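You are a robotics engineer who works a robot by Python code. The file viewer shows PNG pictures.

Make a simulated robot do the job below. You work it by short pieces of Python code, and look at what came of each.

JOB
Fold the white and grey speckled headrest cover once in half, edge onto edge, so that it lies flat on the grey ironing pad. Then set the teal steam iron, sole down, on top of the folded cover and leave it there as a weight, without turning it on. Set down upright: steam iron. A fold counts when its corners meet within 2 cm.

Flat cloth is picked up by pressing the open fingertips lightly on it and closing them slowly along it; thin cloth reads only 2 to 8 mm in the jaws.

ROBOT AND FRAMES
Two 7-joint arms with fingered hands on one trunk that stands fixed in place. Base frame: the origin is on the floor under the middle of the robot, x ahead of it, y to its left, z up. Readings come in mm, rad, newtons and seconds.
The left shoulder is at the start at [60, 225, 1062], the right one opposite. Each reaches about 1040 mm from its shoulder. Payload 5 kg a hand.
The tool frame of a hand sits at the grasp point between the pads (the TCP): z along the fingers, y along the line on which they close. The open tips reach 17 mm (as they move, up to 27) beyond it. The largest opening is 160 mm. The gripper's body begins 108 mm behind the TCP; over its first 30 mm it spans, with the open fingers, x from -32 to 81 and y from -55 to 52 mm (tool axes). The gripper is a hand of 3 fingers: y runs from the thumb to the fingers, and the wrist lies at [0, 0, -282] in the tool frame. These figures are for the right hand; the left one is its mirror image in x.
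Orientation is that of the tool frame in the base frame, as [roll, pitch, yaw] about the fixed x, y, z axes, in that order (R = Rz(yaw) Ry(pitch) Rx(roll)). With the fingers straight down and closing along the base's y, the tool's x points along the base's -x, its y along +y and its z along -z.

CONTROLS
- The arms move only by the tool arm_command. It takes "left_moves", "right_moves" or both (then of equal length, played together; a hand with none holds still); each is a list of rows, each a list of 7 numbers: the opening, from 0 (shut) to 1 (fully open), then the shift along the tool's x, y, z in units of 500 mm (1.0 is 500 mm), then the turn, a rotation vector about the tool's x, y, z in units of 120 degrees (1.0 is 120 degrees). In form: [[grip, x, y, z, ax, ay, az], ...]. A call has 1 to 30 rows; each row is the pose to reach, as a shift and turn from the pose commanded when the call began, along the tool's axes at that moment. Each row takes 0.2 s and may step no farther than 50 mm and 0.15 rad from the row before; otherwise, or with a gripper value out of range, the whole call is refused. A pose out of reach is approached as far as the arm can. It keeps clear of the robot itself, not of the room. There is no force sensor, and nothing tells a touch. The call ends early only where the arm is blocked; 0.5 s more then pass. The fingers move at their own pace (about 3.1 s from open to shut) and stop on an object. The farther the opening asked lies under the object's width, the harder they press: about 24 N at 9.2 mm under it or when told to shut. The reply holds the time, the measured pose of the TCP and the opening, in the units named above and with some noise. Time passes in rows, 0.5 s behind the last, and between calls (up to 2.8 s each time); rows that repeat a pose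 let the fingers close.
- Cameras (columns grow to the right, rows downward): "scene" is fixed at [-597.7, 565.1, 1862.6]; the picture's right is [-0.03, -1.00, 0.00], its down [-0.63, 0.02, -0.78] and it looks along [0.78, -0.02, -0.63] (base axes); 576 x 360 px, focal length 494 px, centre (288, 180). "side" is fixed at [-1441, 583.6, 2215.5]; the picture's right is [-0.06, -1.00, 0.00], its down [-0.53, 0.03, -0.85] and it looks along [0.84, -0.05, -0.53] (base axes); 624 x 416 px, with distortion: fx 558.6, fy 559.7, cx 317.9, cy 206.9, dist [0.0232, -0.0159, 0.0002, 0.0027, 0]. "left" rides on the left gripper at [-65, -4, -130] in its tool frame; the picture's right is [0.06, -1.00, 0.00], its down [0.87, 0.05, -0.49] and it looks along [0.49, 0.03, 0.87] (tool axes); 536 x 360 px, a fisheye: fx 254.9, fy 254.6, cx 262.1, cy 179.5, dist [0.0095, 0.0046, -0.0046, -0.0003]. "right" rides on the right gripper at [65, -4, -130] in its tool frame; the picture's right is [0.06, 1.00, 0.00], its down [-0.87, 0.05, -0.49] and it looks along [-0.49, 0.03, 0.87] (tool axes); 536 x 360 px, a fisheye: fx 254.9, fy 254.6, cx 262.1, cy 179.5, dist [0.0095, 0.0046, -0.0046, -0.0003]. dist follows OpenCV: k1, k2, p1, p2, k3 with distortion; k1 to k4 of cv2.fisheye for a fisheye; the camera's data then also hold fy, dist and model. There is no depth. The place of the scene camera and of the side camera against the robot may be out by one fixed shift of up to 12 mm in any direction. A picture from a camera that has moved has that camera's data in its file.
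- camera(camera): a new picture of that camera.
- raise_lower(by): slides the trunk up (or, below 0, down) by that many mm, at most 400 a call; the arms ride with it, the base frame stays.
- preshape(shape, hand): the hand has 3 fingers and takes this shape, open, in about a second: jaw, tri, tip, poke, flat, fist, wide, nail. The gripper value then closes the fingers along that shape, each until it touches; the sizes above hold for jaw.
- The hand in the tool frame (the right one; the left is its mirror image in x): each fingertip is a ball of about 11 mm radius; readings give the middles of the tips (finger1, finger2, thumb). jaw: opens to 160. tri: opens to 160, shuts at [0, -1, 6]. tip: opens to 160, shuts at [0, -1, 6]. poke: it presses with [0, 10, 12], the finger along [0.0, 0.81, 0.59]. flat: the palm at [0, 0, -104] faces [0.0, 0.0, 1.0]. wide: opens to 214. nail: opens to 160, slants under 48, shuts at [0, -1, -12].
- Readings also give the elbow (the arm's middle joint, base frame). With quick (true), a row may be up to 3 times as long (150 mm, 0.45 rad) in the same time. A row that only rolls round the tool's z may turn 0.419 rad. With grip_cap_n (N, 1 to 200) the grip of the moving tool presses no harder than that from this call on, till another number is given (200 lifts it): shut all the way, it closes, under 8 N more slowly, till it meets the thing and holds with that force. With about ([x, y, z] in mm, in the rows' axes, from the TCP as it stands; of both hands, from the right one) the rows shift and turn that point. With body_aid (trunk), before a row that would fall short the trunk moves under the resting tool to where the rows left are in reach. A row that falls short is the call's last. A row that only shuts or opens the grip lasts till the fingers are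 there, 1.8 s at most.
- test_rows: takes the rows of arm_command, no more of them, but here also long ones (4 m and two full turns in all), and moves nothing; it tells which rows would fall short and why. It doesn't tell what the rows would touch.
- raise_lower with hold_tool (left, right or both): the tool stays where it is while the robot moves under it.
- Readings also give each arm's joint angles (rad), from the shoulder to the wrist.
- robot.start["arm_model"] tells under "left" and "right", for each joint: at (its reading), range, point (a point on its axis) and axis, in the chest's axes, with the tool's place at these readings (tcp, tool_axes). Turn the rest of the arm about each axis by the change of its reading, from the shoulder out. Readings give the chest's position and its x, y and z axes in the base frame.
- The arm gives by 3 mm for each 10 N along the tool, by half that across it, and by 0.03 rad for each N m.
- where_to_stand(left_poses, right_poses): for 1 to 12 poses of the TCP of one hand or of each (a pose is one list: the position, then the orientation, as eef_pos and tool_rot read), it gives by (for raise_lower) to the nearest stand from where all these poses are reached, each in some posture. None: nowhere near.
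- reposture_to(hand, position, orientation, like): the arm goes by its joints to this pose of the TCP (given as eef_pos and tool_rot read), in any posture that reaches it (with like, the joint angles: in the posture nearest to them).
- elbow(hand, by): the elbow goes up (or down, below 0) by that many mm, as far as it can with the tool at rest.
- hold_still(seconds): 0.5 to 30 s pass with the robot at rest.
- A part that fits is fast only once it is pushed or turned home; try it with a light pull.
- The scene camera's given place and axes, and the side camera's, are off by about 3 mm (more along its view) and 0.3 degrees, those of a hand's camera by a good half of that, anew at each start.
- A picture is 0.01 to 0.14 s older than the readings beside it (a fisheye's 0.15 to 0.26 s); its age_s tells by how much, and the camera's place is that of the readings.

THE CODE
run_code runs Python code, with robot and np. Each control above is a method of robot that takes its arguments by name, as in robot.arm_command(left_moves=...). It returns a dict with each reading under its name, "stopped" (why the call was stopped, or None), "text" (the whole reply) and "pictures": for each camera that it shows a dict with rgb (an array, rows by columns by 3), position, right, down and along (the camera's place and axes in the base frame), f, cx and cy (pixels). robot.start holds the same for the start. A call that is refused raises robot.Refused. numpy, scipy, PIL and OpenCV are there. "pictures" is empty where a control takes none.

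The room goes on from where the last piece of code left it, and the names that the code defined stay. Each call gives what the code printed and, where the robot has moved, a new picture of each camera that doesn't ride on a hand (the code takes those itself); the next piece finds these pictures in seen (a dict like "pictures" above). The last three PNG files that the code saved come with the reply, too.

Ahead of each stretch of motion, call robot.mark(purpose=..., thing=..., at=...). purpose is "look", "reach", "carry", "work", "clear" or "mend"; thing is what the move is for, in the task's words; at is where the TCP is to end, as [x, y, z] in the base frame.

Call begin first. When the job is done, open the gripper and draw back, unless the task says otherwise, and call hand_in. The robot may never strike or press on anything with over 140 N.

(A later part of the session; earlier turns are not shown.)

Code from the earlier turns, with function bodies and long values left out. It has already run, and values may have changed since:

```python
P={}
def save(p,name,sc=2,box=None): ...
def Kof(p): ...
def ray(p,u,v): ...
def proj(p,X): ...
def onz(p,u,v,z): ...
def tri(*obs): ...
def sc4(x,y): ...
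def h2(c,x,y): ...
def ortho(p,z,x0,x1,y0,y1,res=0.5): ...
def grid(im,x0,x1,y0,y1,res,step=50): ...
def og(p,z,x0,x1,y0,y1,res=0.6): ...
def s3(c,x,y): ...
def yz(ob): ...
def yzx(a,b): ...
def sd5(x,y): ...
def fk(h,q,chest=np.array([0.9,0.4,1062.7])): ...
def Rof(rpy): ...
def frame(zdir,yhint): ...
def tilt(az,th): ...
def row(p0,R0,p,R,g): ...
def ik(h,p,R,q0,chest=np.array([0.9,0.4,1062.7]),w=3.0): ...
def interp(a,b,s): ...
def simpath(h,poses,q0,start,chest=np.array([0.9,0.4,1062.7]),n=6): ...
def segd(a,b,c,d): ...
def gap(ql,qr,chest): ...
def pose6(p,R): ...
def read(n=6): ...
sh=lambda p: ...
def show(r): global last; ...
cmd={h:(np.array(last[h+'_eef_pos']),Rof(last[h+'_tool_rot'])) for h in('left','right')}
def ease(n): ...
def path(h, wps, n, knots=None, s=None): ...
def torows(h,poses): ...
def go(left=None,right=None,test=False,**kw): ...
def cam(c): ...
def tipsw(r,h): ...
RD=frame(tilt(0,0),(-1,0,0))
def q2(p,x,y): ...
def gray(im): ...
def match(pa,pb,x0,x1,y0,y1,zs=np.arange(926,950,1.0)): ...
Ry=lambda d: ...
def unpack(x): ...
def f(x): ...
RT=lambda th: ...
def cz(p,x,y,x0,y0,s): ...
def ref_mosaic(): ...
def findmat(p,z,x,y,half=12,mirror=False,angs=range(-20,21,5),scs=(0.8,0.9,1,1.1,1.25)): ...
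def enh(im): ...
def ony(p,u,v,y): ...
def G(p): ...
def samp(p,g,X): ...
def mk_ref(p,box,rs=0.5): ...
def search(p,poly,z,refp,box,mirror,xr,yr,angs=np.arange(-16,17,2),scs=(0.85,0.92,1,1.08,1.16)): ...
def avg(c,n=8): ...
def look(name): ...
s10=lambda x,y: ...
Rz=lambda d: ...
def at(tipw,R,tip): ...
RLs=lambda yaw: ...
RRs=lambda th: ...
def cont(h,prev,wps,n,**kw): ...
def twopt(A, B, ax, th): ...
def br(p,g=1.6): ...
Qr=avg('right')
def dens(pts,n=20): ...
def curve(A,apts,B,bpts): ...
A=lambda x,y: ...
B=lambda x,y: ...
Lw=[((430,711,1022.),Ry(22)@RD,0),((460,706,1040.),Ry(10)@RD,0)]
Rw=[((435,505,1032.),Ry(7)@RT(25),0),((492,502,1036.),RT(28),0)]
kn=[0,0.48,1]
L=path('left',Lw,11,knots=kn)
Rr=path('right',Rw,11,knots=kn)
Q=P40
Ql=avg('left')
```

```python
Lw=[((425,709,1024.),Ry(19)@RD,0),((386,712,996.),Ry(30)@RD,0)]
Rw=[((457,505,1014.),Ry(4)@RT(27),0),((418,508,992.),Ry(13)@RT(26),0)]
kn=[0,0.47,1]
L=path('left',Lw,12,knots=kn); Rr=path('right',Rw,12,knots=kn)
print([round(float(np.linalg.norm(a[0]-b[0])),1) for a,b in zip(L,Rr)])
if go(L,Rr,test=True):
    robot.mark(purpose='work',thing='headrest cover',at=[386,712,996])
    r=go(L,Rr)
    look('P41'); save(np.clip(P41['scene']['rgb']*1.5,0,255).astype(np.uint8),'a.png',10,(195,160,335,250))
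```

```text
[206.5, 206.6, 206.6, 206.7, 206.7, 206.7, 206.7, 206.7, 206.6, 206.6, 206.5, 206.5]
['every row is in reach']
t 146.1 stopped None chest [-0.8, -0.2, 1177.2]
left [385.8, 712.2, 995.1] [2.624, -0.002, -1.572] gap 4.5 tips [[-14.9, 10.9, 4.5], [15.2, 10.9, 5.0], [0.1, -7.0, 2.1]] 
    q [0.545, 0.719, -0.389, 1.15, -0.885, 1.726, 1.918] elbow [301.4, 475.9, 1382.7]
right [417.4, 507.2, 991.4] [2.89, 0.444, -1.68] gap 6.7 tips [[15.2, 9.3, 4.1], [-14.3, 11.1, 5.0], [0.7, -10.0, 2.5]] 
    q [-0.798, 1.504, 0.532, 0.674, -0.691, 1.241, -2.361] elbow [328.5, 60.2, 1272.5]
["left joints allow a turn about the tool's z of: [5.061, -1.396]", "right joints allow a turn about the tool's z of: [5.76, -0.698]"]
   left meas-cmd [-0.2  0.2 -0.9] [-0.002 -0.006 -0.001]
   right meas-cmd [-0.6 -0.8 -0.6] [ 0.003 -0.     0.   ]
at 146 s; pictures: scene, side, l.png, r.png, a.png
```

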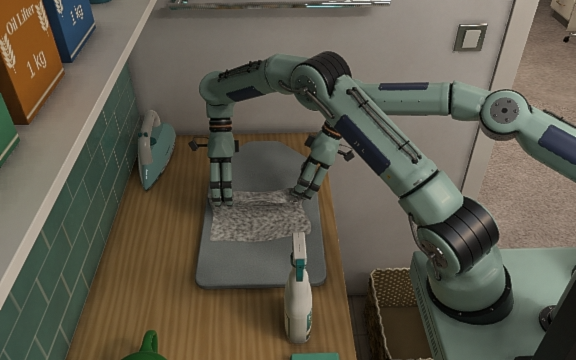

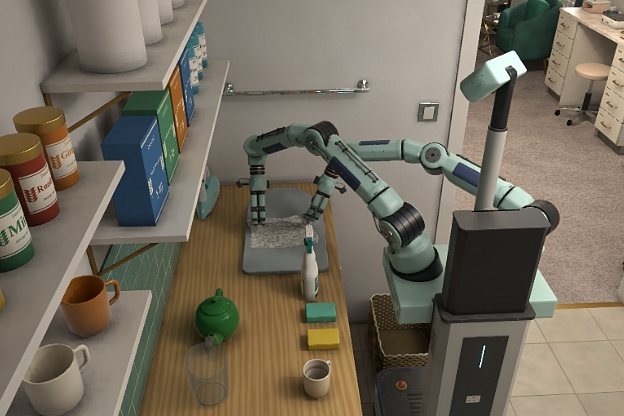

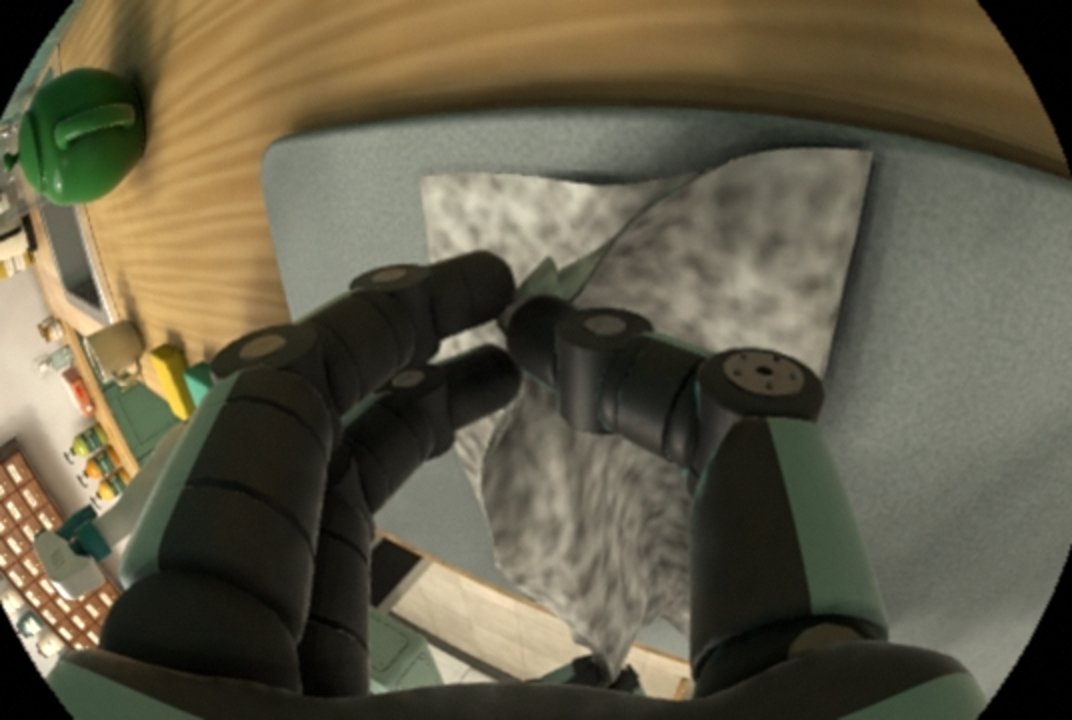

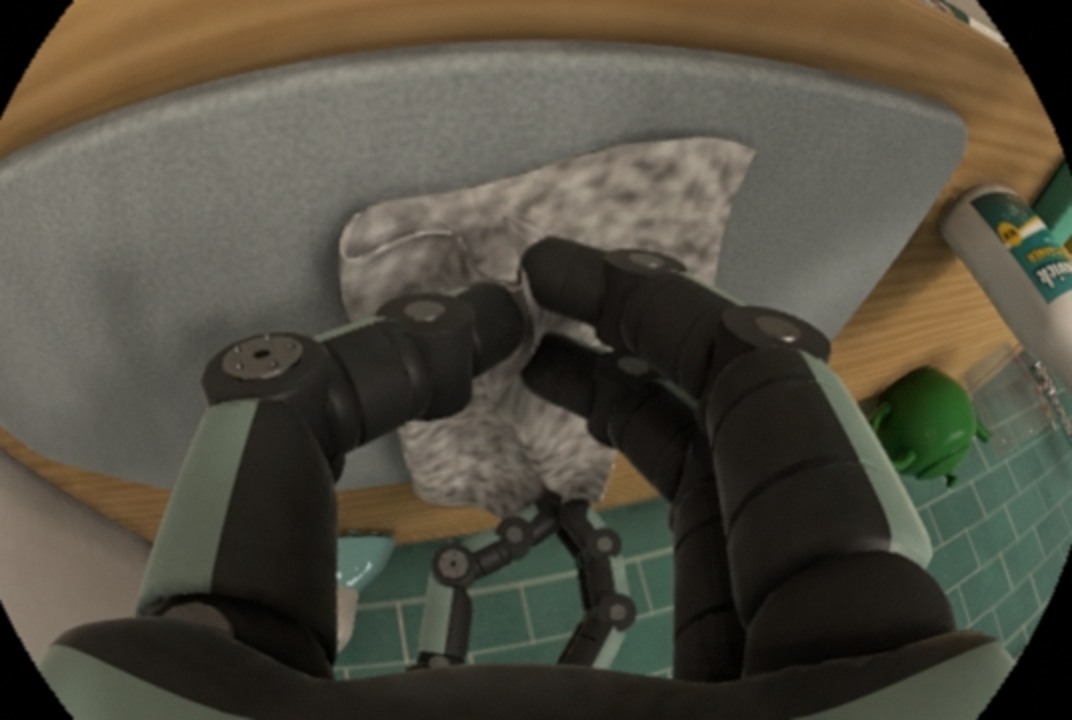

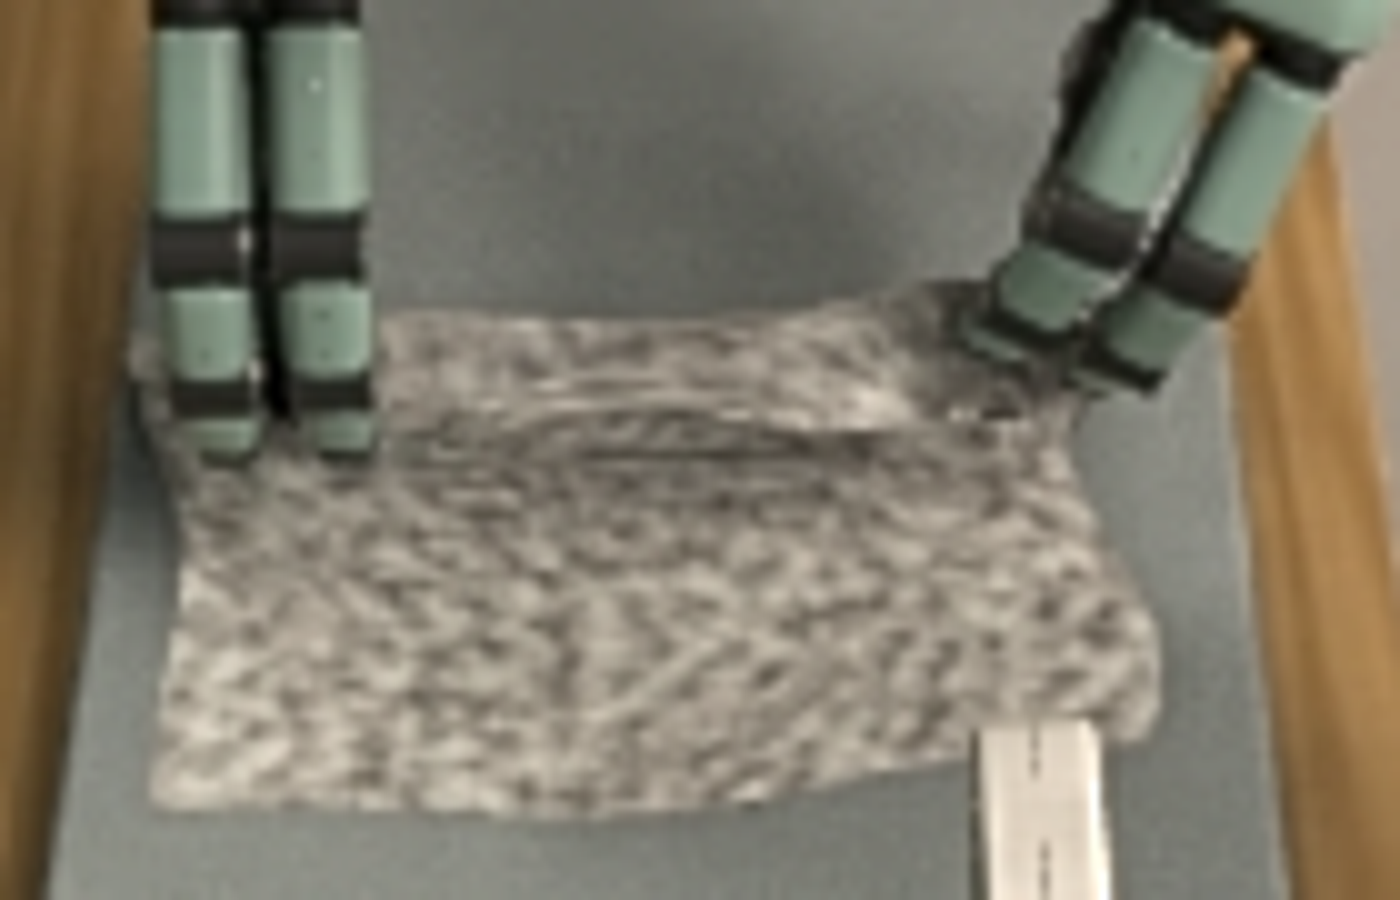

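```python
Q=P41
print('BL',onz(*q2(Q['left'],421,177),932.5),'BR',onz(*q2(Q['right'],756,151),932.5))
for z in (933,944,954):
    print(z,'crease L',onz(*q2(Q['left'],873,152),z).round(1),'R',onz(*q2(Q['right'],339,245),z).round(1))
print('creaseL tri',tri(q2(Q['left'],873,152),q2(Q['right'],418,497)))
Ql=avg('left'); Qr=avg('right')
save(br(Ql,1.3),'l.png',5,(190,60,450,355)); save(br(Qr,1.3),'r.png',5,(150,50,390,300))
```

```text
BL [297.26645408 744.09197586 932.5       ] BR [313.57725534 484.25430547 932.5       ]
933 crease L [477.6 764.2 933. ] R [475.1 516.4 933. ]
944 crease L [476.1 765.  944. ] R [472.6 506.9 944. ]
954 crease L [474.7 765.7 954. ] R [470.2 498.2 954. ]
creaseL tri (array([476.3, 764.9, 942.3]), [0.0, 0.0])
at 146 s; pictures: l.png, r.png
```

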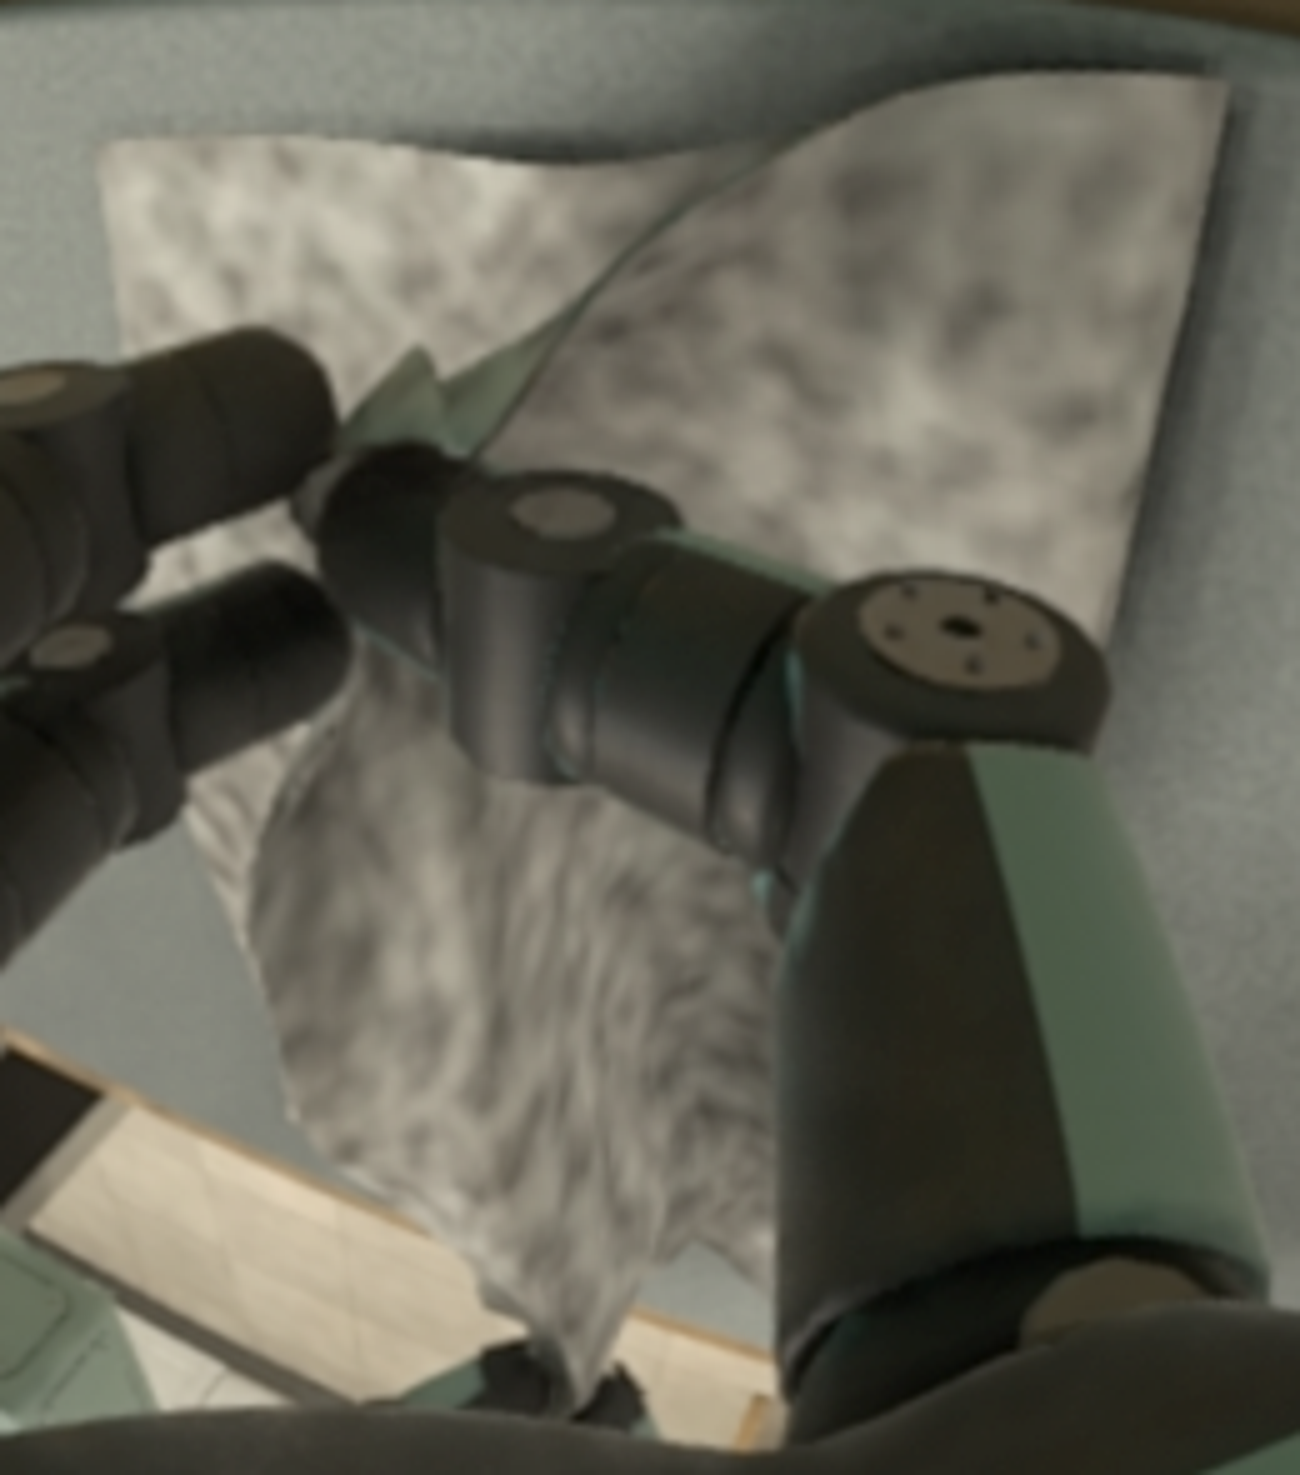

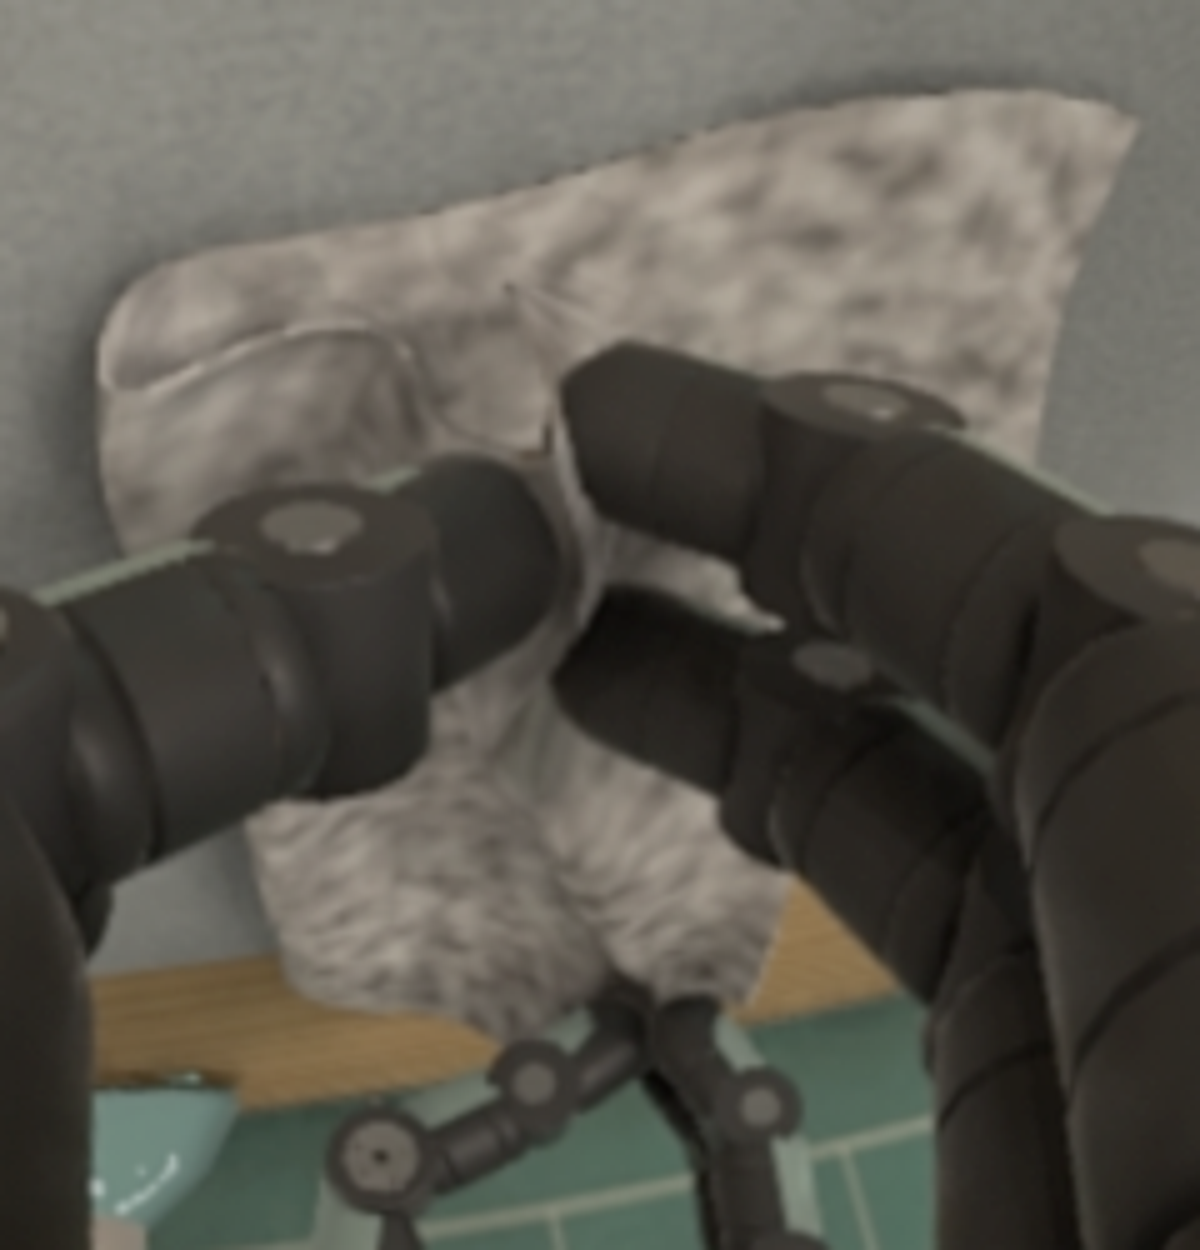

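```python
A=lambda x,y: cz(Qr,x,y,150,50,5); B=lambda x,y: cz(Ql,x,y,190,60,5)
def tool(h,X): return (cmd[h][1].T@(np.array(X)-cmd[h][0])).round(1)
for b in((482,1302),(475,1268)):
    t=tri(A(508,287),B(*b)); print('NR',t,tool('right',t[0]))
o,d=ray(*B(420,343))
for s in (150,160,170,180,190):
    X=o+d*s; print(X.round(),tool('left',X),np.round(proj(P41['scene'],X),1),np.round(proj(Qr,X),1))
o,d=ray(*A(508,287))
for s in (150,160,170,180,190):
    X=o+d*s; print(X.round(),tool('right',X),np.round(proj(P41['scene'],X),1),np.round(proj(Ql,X),1))
save(br(P41['scene'],1.5),'a.png',20,(205,190,260,220)); save(br(P41['scene'],1.5),'b.png',20,(265,183,320,213))
```

```text
NR (array([402.3, 491.5, 963. ]), [17.0, 17.0]) [28.8  8.8 21.3]
NR (array([399.4, 497.1, 957.4]), [18.7, 18.7]) [26.4 10.3 29.3]
[386. 730. 982.] [-17.7  -7.2  11.8] [[215.3 204.3]] [[273.7 256.8]]
[382. 727. 974.] [-14.6  -7.5  21.3] [[216.7 207.7]] [[275.8 249.9]]
[377. 724. 965.] [-11.5  -7.8  30.8] [[218.  211.2]] [[277.9 243.1]]
[373. 720. 957.] [-8.4 -8.1 40.3] [[219.3 214.6]] [[279.9 236.2]]
[368. 717. 949.] [-5.3 -8.4 49.8] [[220.6 218. ]] [[281.9 229.4]]
[420. 486. 964.] [32.1 -7.9 14.8] [[306.1 199.5]] [[312.5 330. ]]
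[418. 492. 956.] [29.8 -8.1 24.5] [[303.8 202. ]] [[314.3 322.3]]
[417. 498. 948.] [27.5 -8.4 34.2] [[301.5 204.4]] [[316.  314.5]]
[415. 505. 941.] [25.2 -8.7 44. ] [[299.2 206.9]] [[317.7 306.7]]
[414. 511. 933.] [22.9 -9.  53.7] [[296.9 209.3]] [[319.3 298.8]]
at 146 s; pictures: a.png, b.png
```

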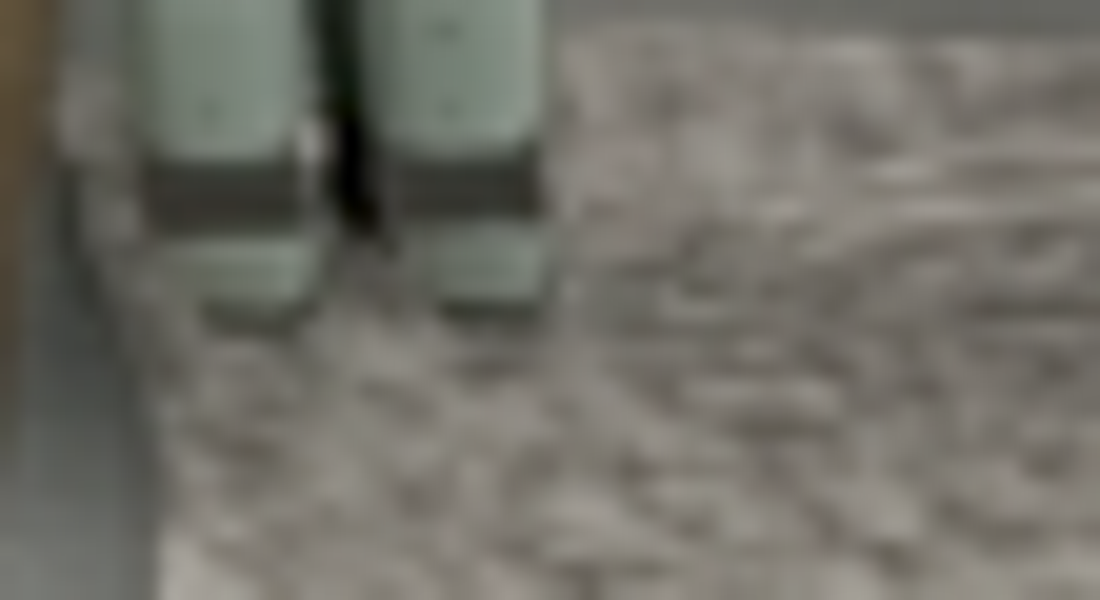

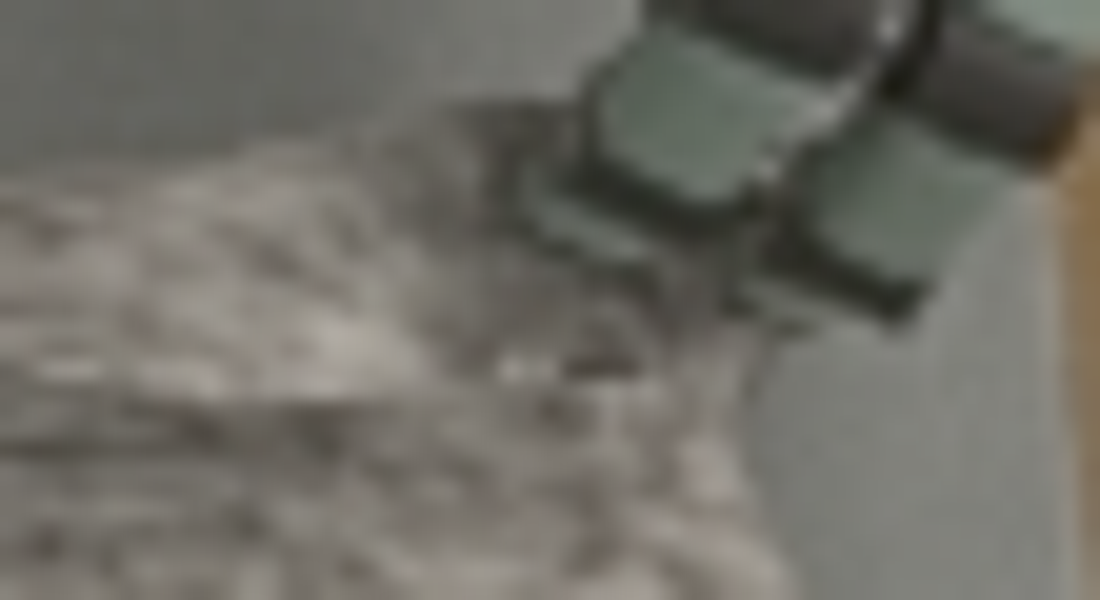

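```python
from scipy.optimize import brentq
def blen(x,z,a,cr,ty=7,r=13):
    a=np.radians(a); e=np.array([np.cos(a),-np.sin(a)]); f=np.array([-np.sin(a),-np.cos(a)])
    C=np.array([x,z])+ty*e+2*f; v=np.array(cr)-C; D=np.linalg.norm(v)
    phi=np.arctan2(v[1],v[0])-np.arccos(r/D)   # tangent point below
    p0=-np.pi-a
    return np.sqrt(D*D-r*r)+r*(phi-p0)+2
Ln=blen(386,995,30,(476,942)); print('left now',Ln,'earlier',blen(412,993,33,(492,952)))
for z,a in((975,38),(962,40),(954,25),(949,8),(947,0)):
    print(z,a,round(brentq(lambda x:blen(x,z,a,(476,942))-Ln,300,440),1))
print('right now',blen(417.4,991.4,13,(470,954),9),'earlier',blen(389,996,17,(463,954),9),'up',blen(490.5,1036.7,0,(488,933),9))
for z,a in((975,18),(962,18),(954,12),(949,5),(947,0)):
    print(z,a,round(brentq(lambda x:blen(x,z,a,(470,954),9)-105,300,440),1))
```

```text
left now 120.8841066373449 earlier 108.37118899301531
975 38 383.0
962 40 382.5
954 25 377.9
949 8 373.1
947 0 371.0
right now 73.97478775077452 earlier 96.55034458028038 up 103.7110683055109
975 18 383.6
962 18 384.2
954 12 383.6
949 5 382.5
947 0 381.5
at 146 s; pictures: none, as the robot has not moved
```

```python
Lw=[((385,712,985.),Ry(37)@RD,0),((384,713,962.),Ry(41)@RD,0),((378,713,955.),Ry(22)@RD,0),((372,713,953.),RD,0)]
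Rw=[((393,507,986.),Ry(18)@RT(25),0),((385,507,965.),Ry(18)@RT(24),0),((384,507,960.),Ry(9)@RT(20),0),((383,507,957.),RT(15),0)]
kn=[0,0.25,0.5,0.73,1]
L=path('left',Lw,20,knots=kn); Rr=path('right',Rw,20,knots=kn)
print([round(float(np.linalg.norm(a[0]-b[0])),1) for a,b in zip(L,Rr)])
print([round(float((p+R@np.array([15,10,4.5]))[2]),1) for p,R,g in Rr])
if go(L,Rr,test=True):
    robot.mark(purpose='work',thing='headrest cover',at=[372,713,953])
    r=go(L,Rr)
    look('P42'); save(np.clip(P42['scene']['rgb']*1.5,0,255).astype(np.uint8),'a.png',10,(195,170,335,250))
```

```text
[206.4, 206.2, 205.9, 205.6, 205.3, 205.2, 205.2, 205.4, 205.8, 206.0, 206.0, 206.1, 206.1, 206.2, 206.2, 206.3, 206.3, 206.3, 206.3, 206.3]
[983.9, 984.0, 983.9, 983.4, 982.4, 980.4, 977.2, 970.6, 963.2, 958.4, 956.1, 954.2, 952.6, 951.3, 950.3, 949.6, 949.2, 948.9, 948.8, 948.8]
['every row is in reach']
t 150.6 stopped None chest [-0.6, -0.5, 1177.7]
left [371.2, 713.2, 952.3] [3.138, -0.002, -1.572] gap 4.5 tips [[-14.9, 10.9, 4.5], [15.2, 10.9, 5.0], [0.1, -7.0, 2.1]] 
    q [0.834, 0.443, -0.161, 1.6, -0.433, 0.962, 2.018] elbow [194.2, 490.3, 1447.3]
right [381.0, 507.5, 956.1] [3.138, 0.26, -1.567] gap 6.7 tips [[14.9, 9.3, 5.0], [-14.3, 11.1, 5.0], [0.7, -10.0, 2.5]] 
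    q [-0.965, 1.511, 0.412, 0.707, -0.876, 1.267, -2.201] elbow [277.9, 98.0, 1282.7]
["left joints allow a turn about the tool's z of: [5.411, -1.745]", "right joints allow a turn about the tool's z of: [5.585, -0.873]"]
   left meas-cmd [-0.8  0.2 -0.7] [-0.002  0.004 -0.001]
   right meas-cmd [-2.   0.5 -0.9] [-0.002  0.003  0.005]
at 151 s; pictures: scene, side, l.png, r.png, a.png
```

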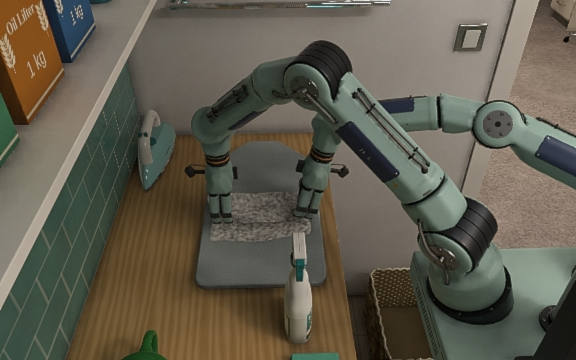

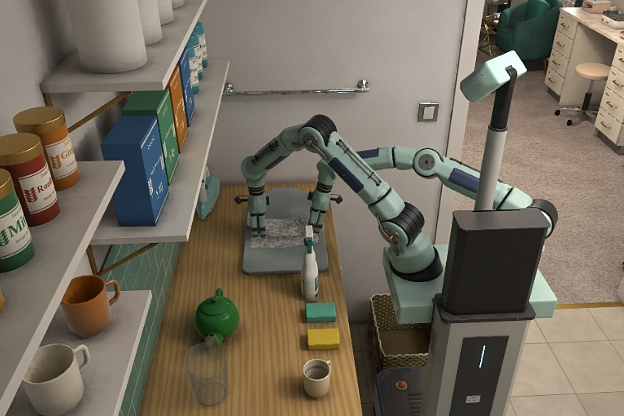

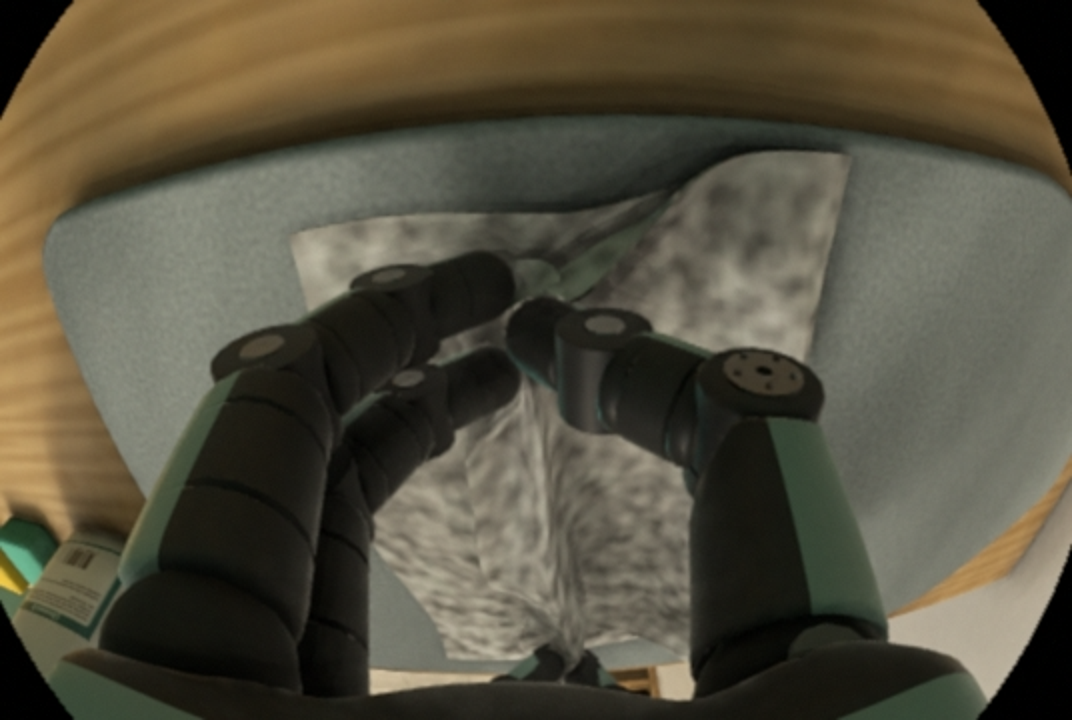

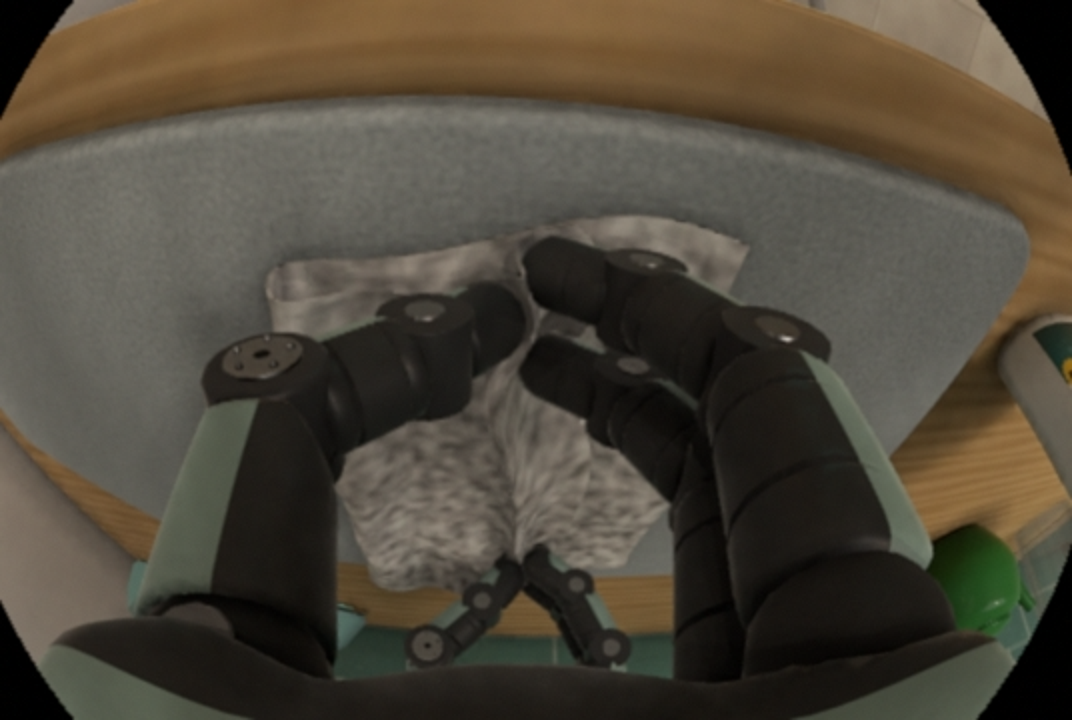

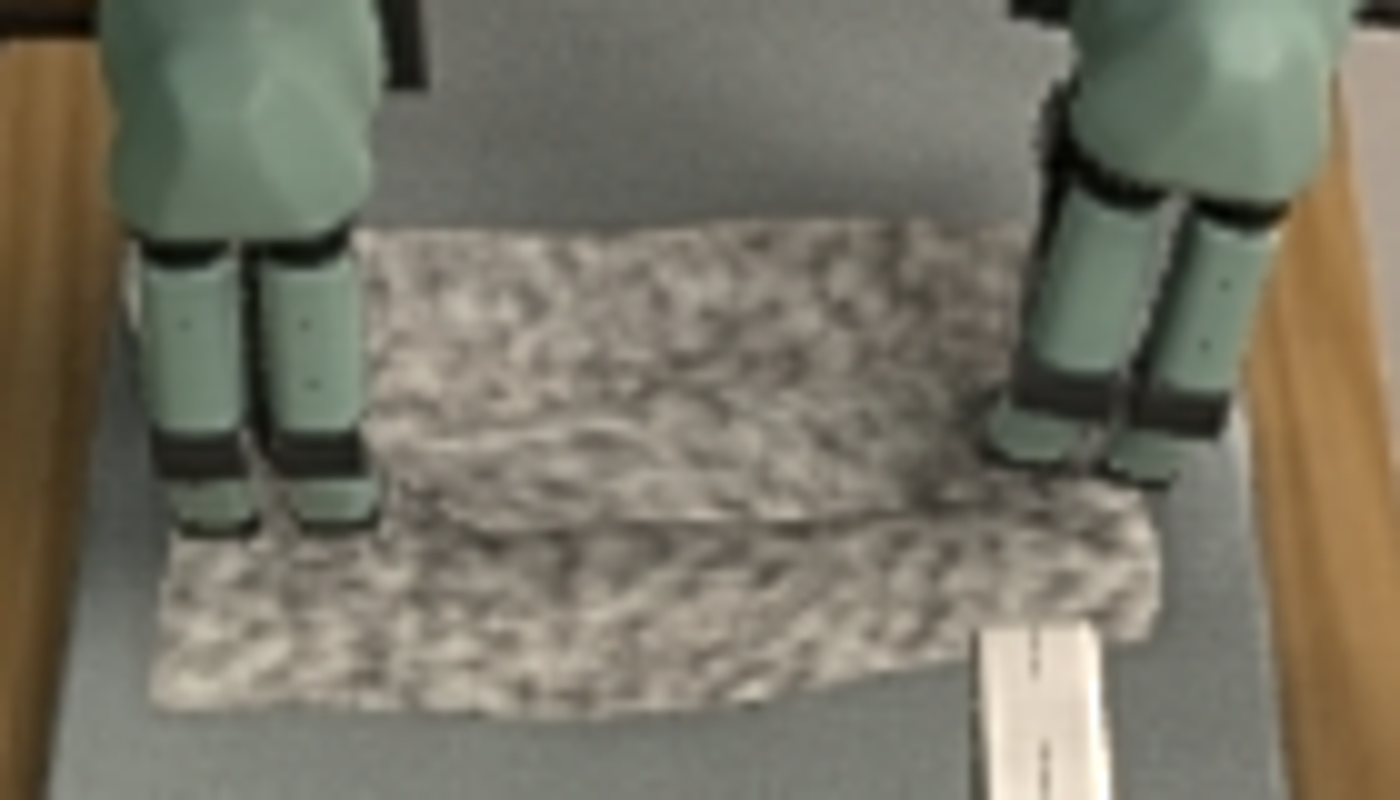

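```python
Q=P42
print('BL',onz(*q2(Q['left'],289,237),932.5),'BR',onz(*q2(Q['right'],750,247),932.5))
for z in (933,944,954):
    print(z,'crease L',onz(*q2(Q['left'],852,155),z).round(1),'R',onz(*q2(Q['right'],266,285),z).round(1))
Ql=avg('left'); Qr=avg('right')
def brp(p,g=1.4): q=dict(p); q['rgb']=br(p,g); return q
save(og(brp(Ql),938,280,500,470,780,0.28),'l.png',1); save(og(brp(Qr),938,280,500,450,760,0.28),'r.png',1)
save(br(Ql,1.5),'b.png',9,(215,95,345,235))
```

```text
BL [297.27256156 743.72611259 932.5       ] BR [312.23109371 482.93463975 932.5       ]
933 crease L [483.1 763.5 933. ] R [473.1 508.8 933. ]
944 crease L [475.4 764.6 944. ] R [466.  500.5 944. ]
954 crease L [468.4 765.6 954. ] R [459.6 492.9 954. ]
at 151 s; pictures: l.png, r.png, b.png
```

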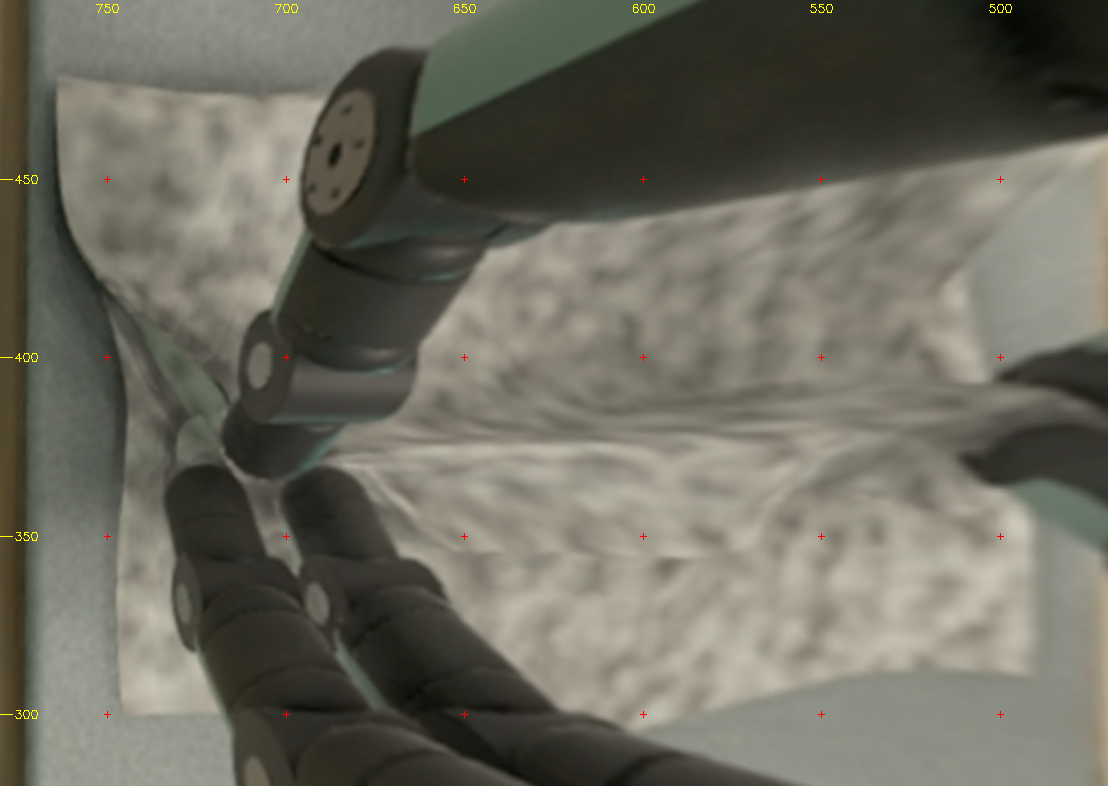

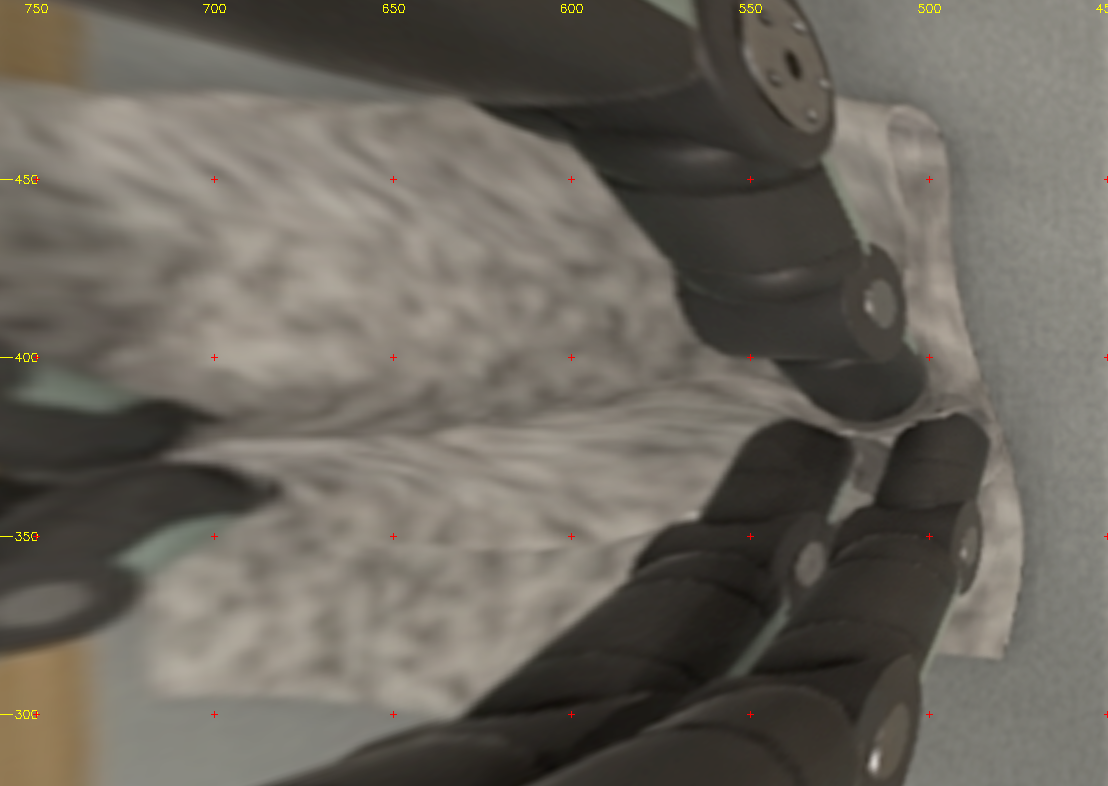

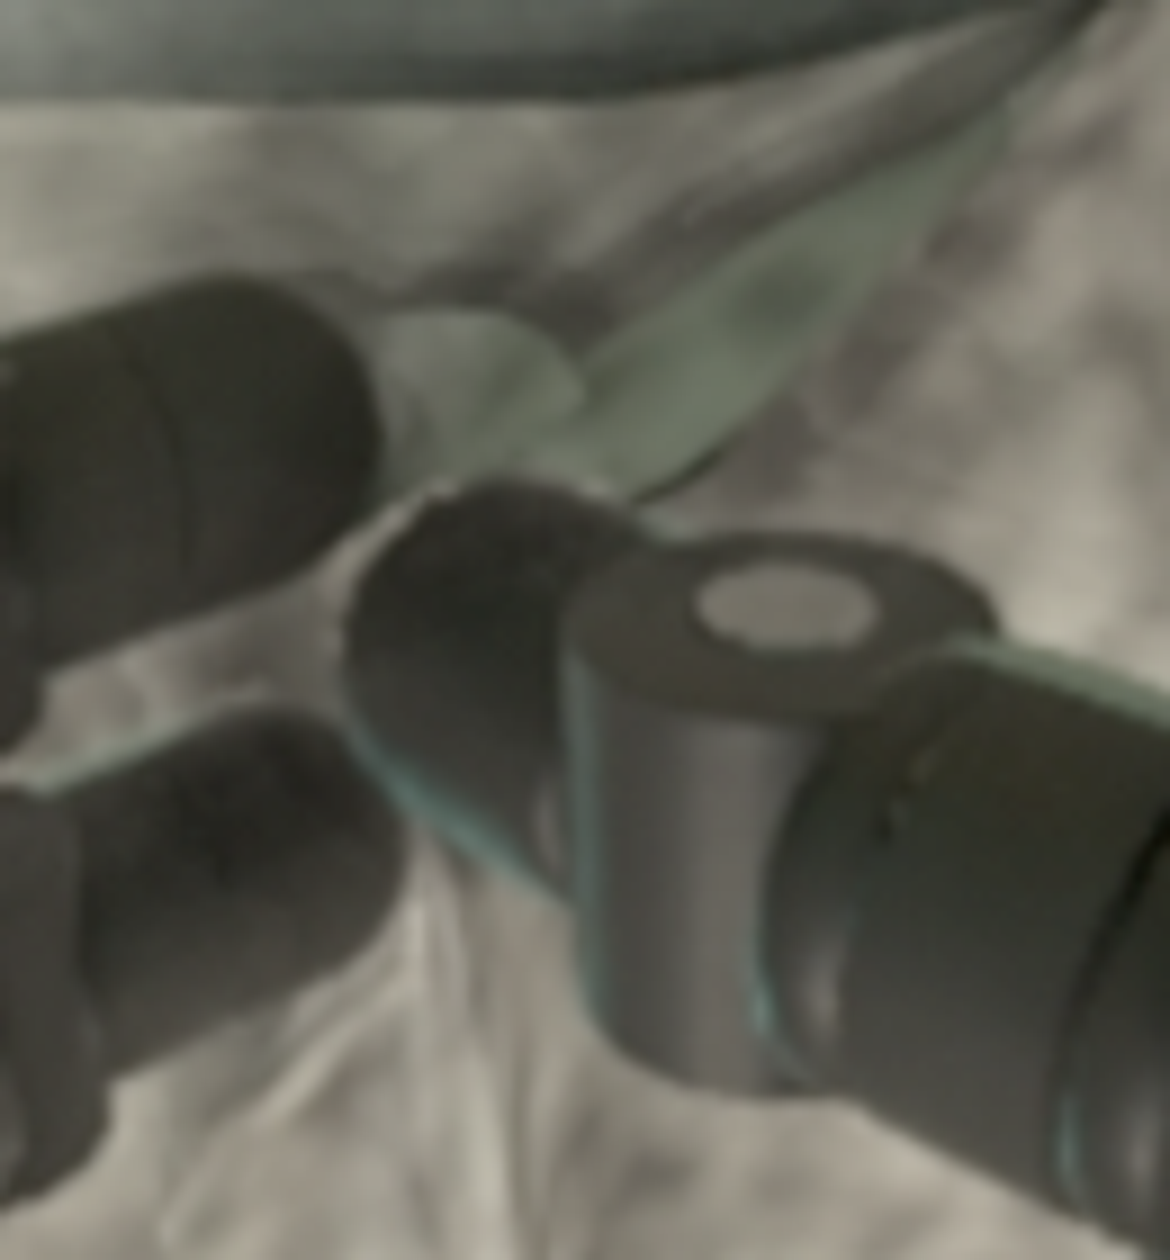

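```python
S0=P['scene']
search(P42['scene'],[(405,560),(405,660),(455,660),(455,560)],941,S0,None,False,(280,460),(540,680),angs=np.arange(-8,9,2),scs=(0.92,1,1.08))
search(Ql,[(395,570),(395,640),(435,640),(435,570)],940,S0,None,False,(280,460),(540,680),angs=np.arange(-8,9,2),scs=(0.92,1,1.08))
search(Qr,[(400,610),(400,690),(460,690),(460,610)],940,S0,None,False,(280,460),(580,720),angs=np.arange(-8,9,2),scs=(0.92,1,1.08))
search(P42['scene'],[(352,560),(352,660),(385,660),(385,560)],941,S0,None,False,(260,340),(540,680),angs=np.arange(-8,9,2),scs=(0.7,0.8,0.9,1,1.1))
save(og(brp(P42['scene']),938,270,500,450,780,0.28),'a.png',1)
save(og(brp(S0),932.5,230,460,450,780,0.28),'b.png',1)
```

```text
centre [430. 610.] [(0.81, 386.5, 590.0, 2.0, 0.92), (0.78, 386.5, 590.0, 4.0, 0.92), (0.77, 386.5, 590.0, 0.0, 0.92), (0.69, 386.5, 590.0, 6.0, 0.92)]
centre [415. 605.] [(0.61, 374.5, 574.5, 4.0, 1.0), (0.61, 374.5, 574.0, 2.0, 1.0), (0.6, 374.5, 574.5, 4.0, 1.08), (0.6, 374.5, 574.0, 2.0, 1.08)]
centre [430. 650.] [(0.58, 385.0, 643.0, 0.0, 1.0), (0.56, 386.5, 642.5, 0.0, 1.08), (0.56, 385.0, 642.5, -2.0, 1.0), (0.56, 384.0, 643.0, 0.0, 0.92)]
centre [368.5 610. ] [(0.57, 271.0, 606.5, -8.0, 1.0), (0.56, 271.5, 606.5, -8.0, 1.1), (0.56, 270.0, 607.0, -8.0, 0.9), (0.54, 269.0, 607.0, -8.0, 0.8)]
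at 151 s; pictures: a.png, b.png
```

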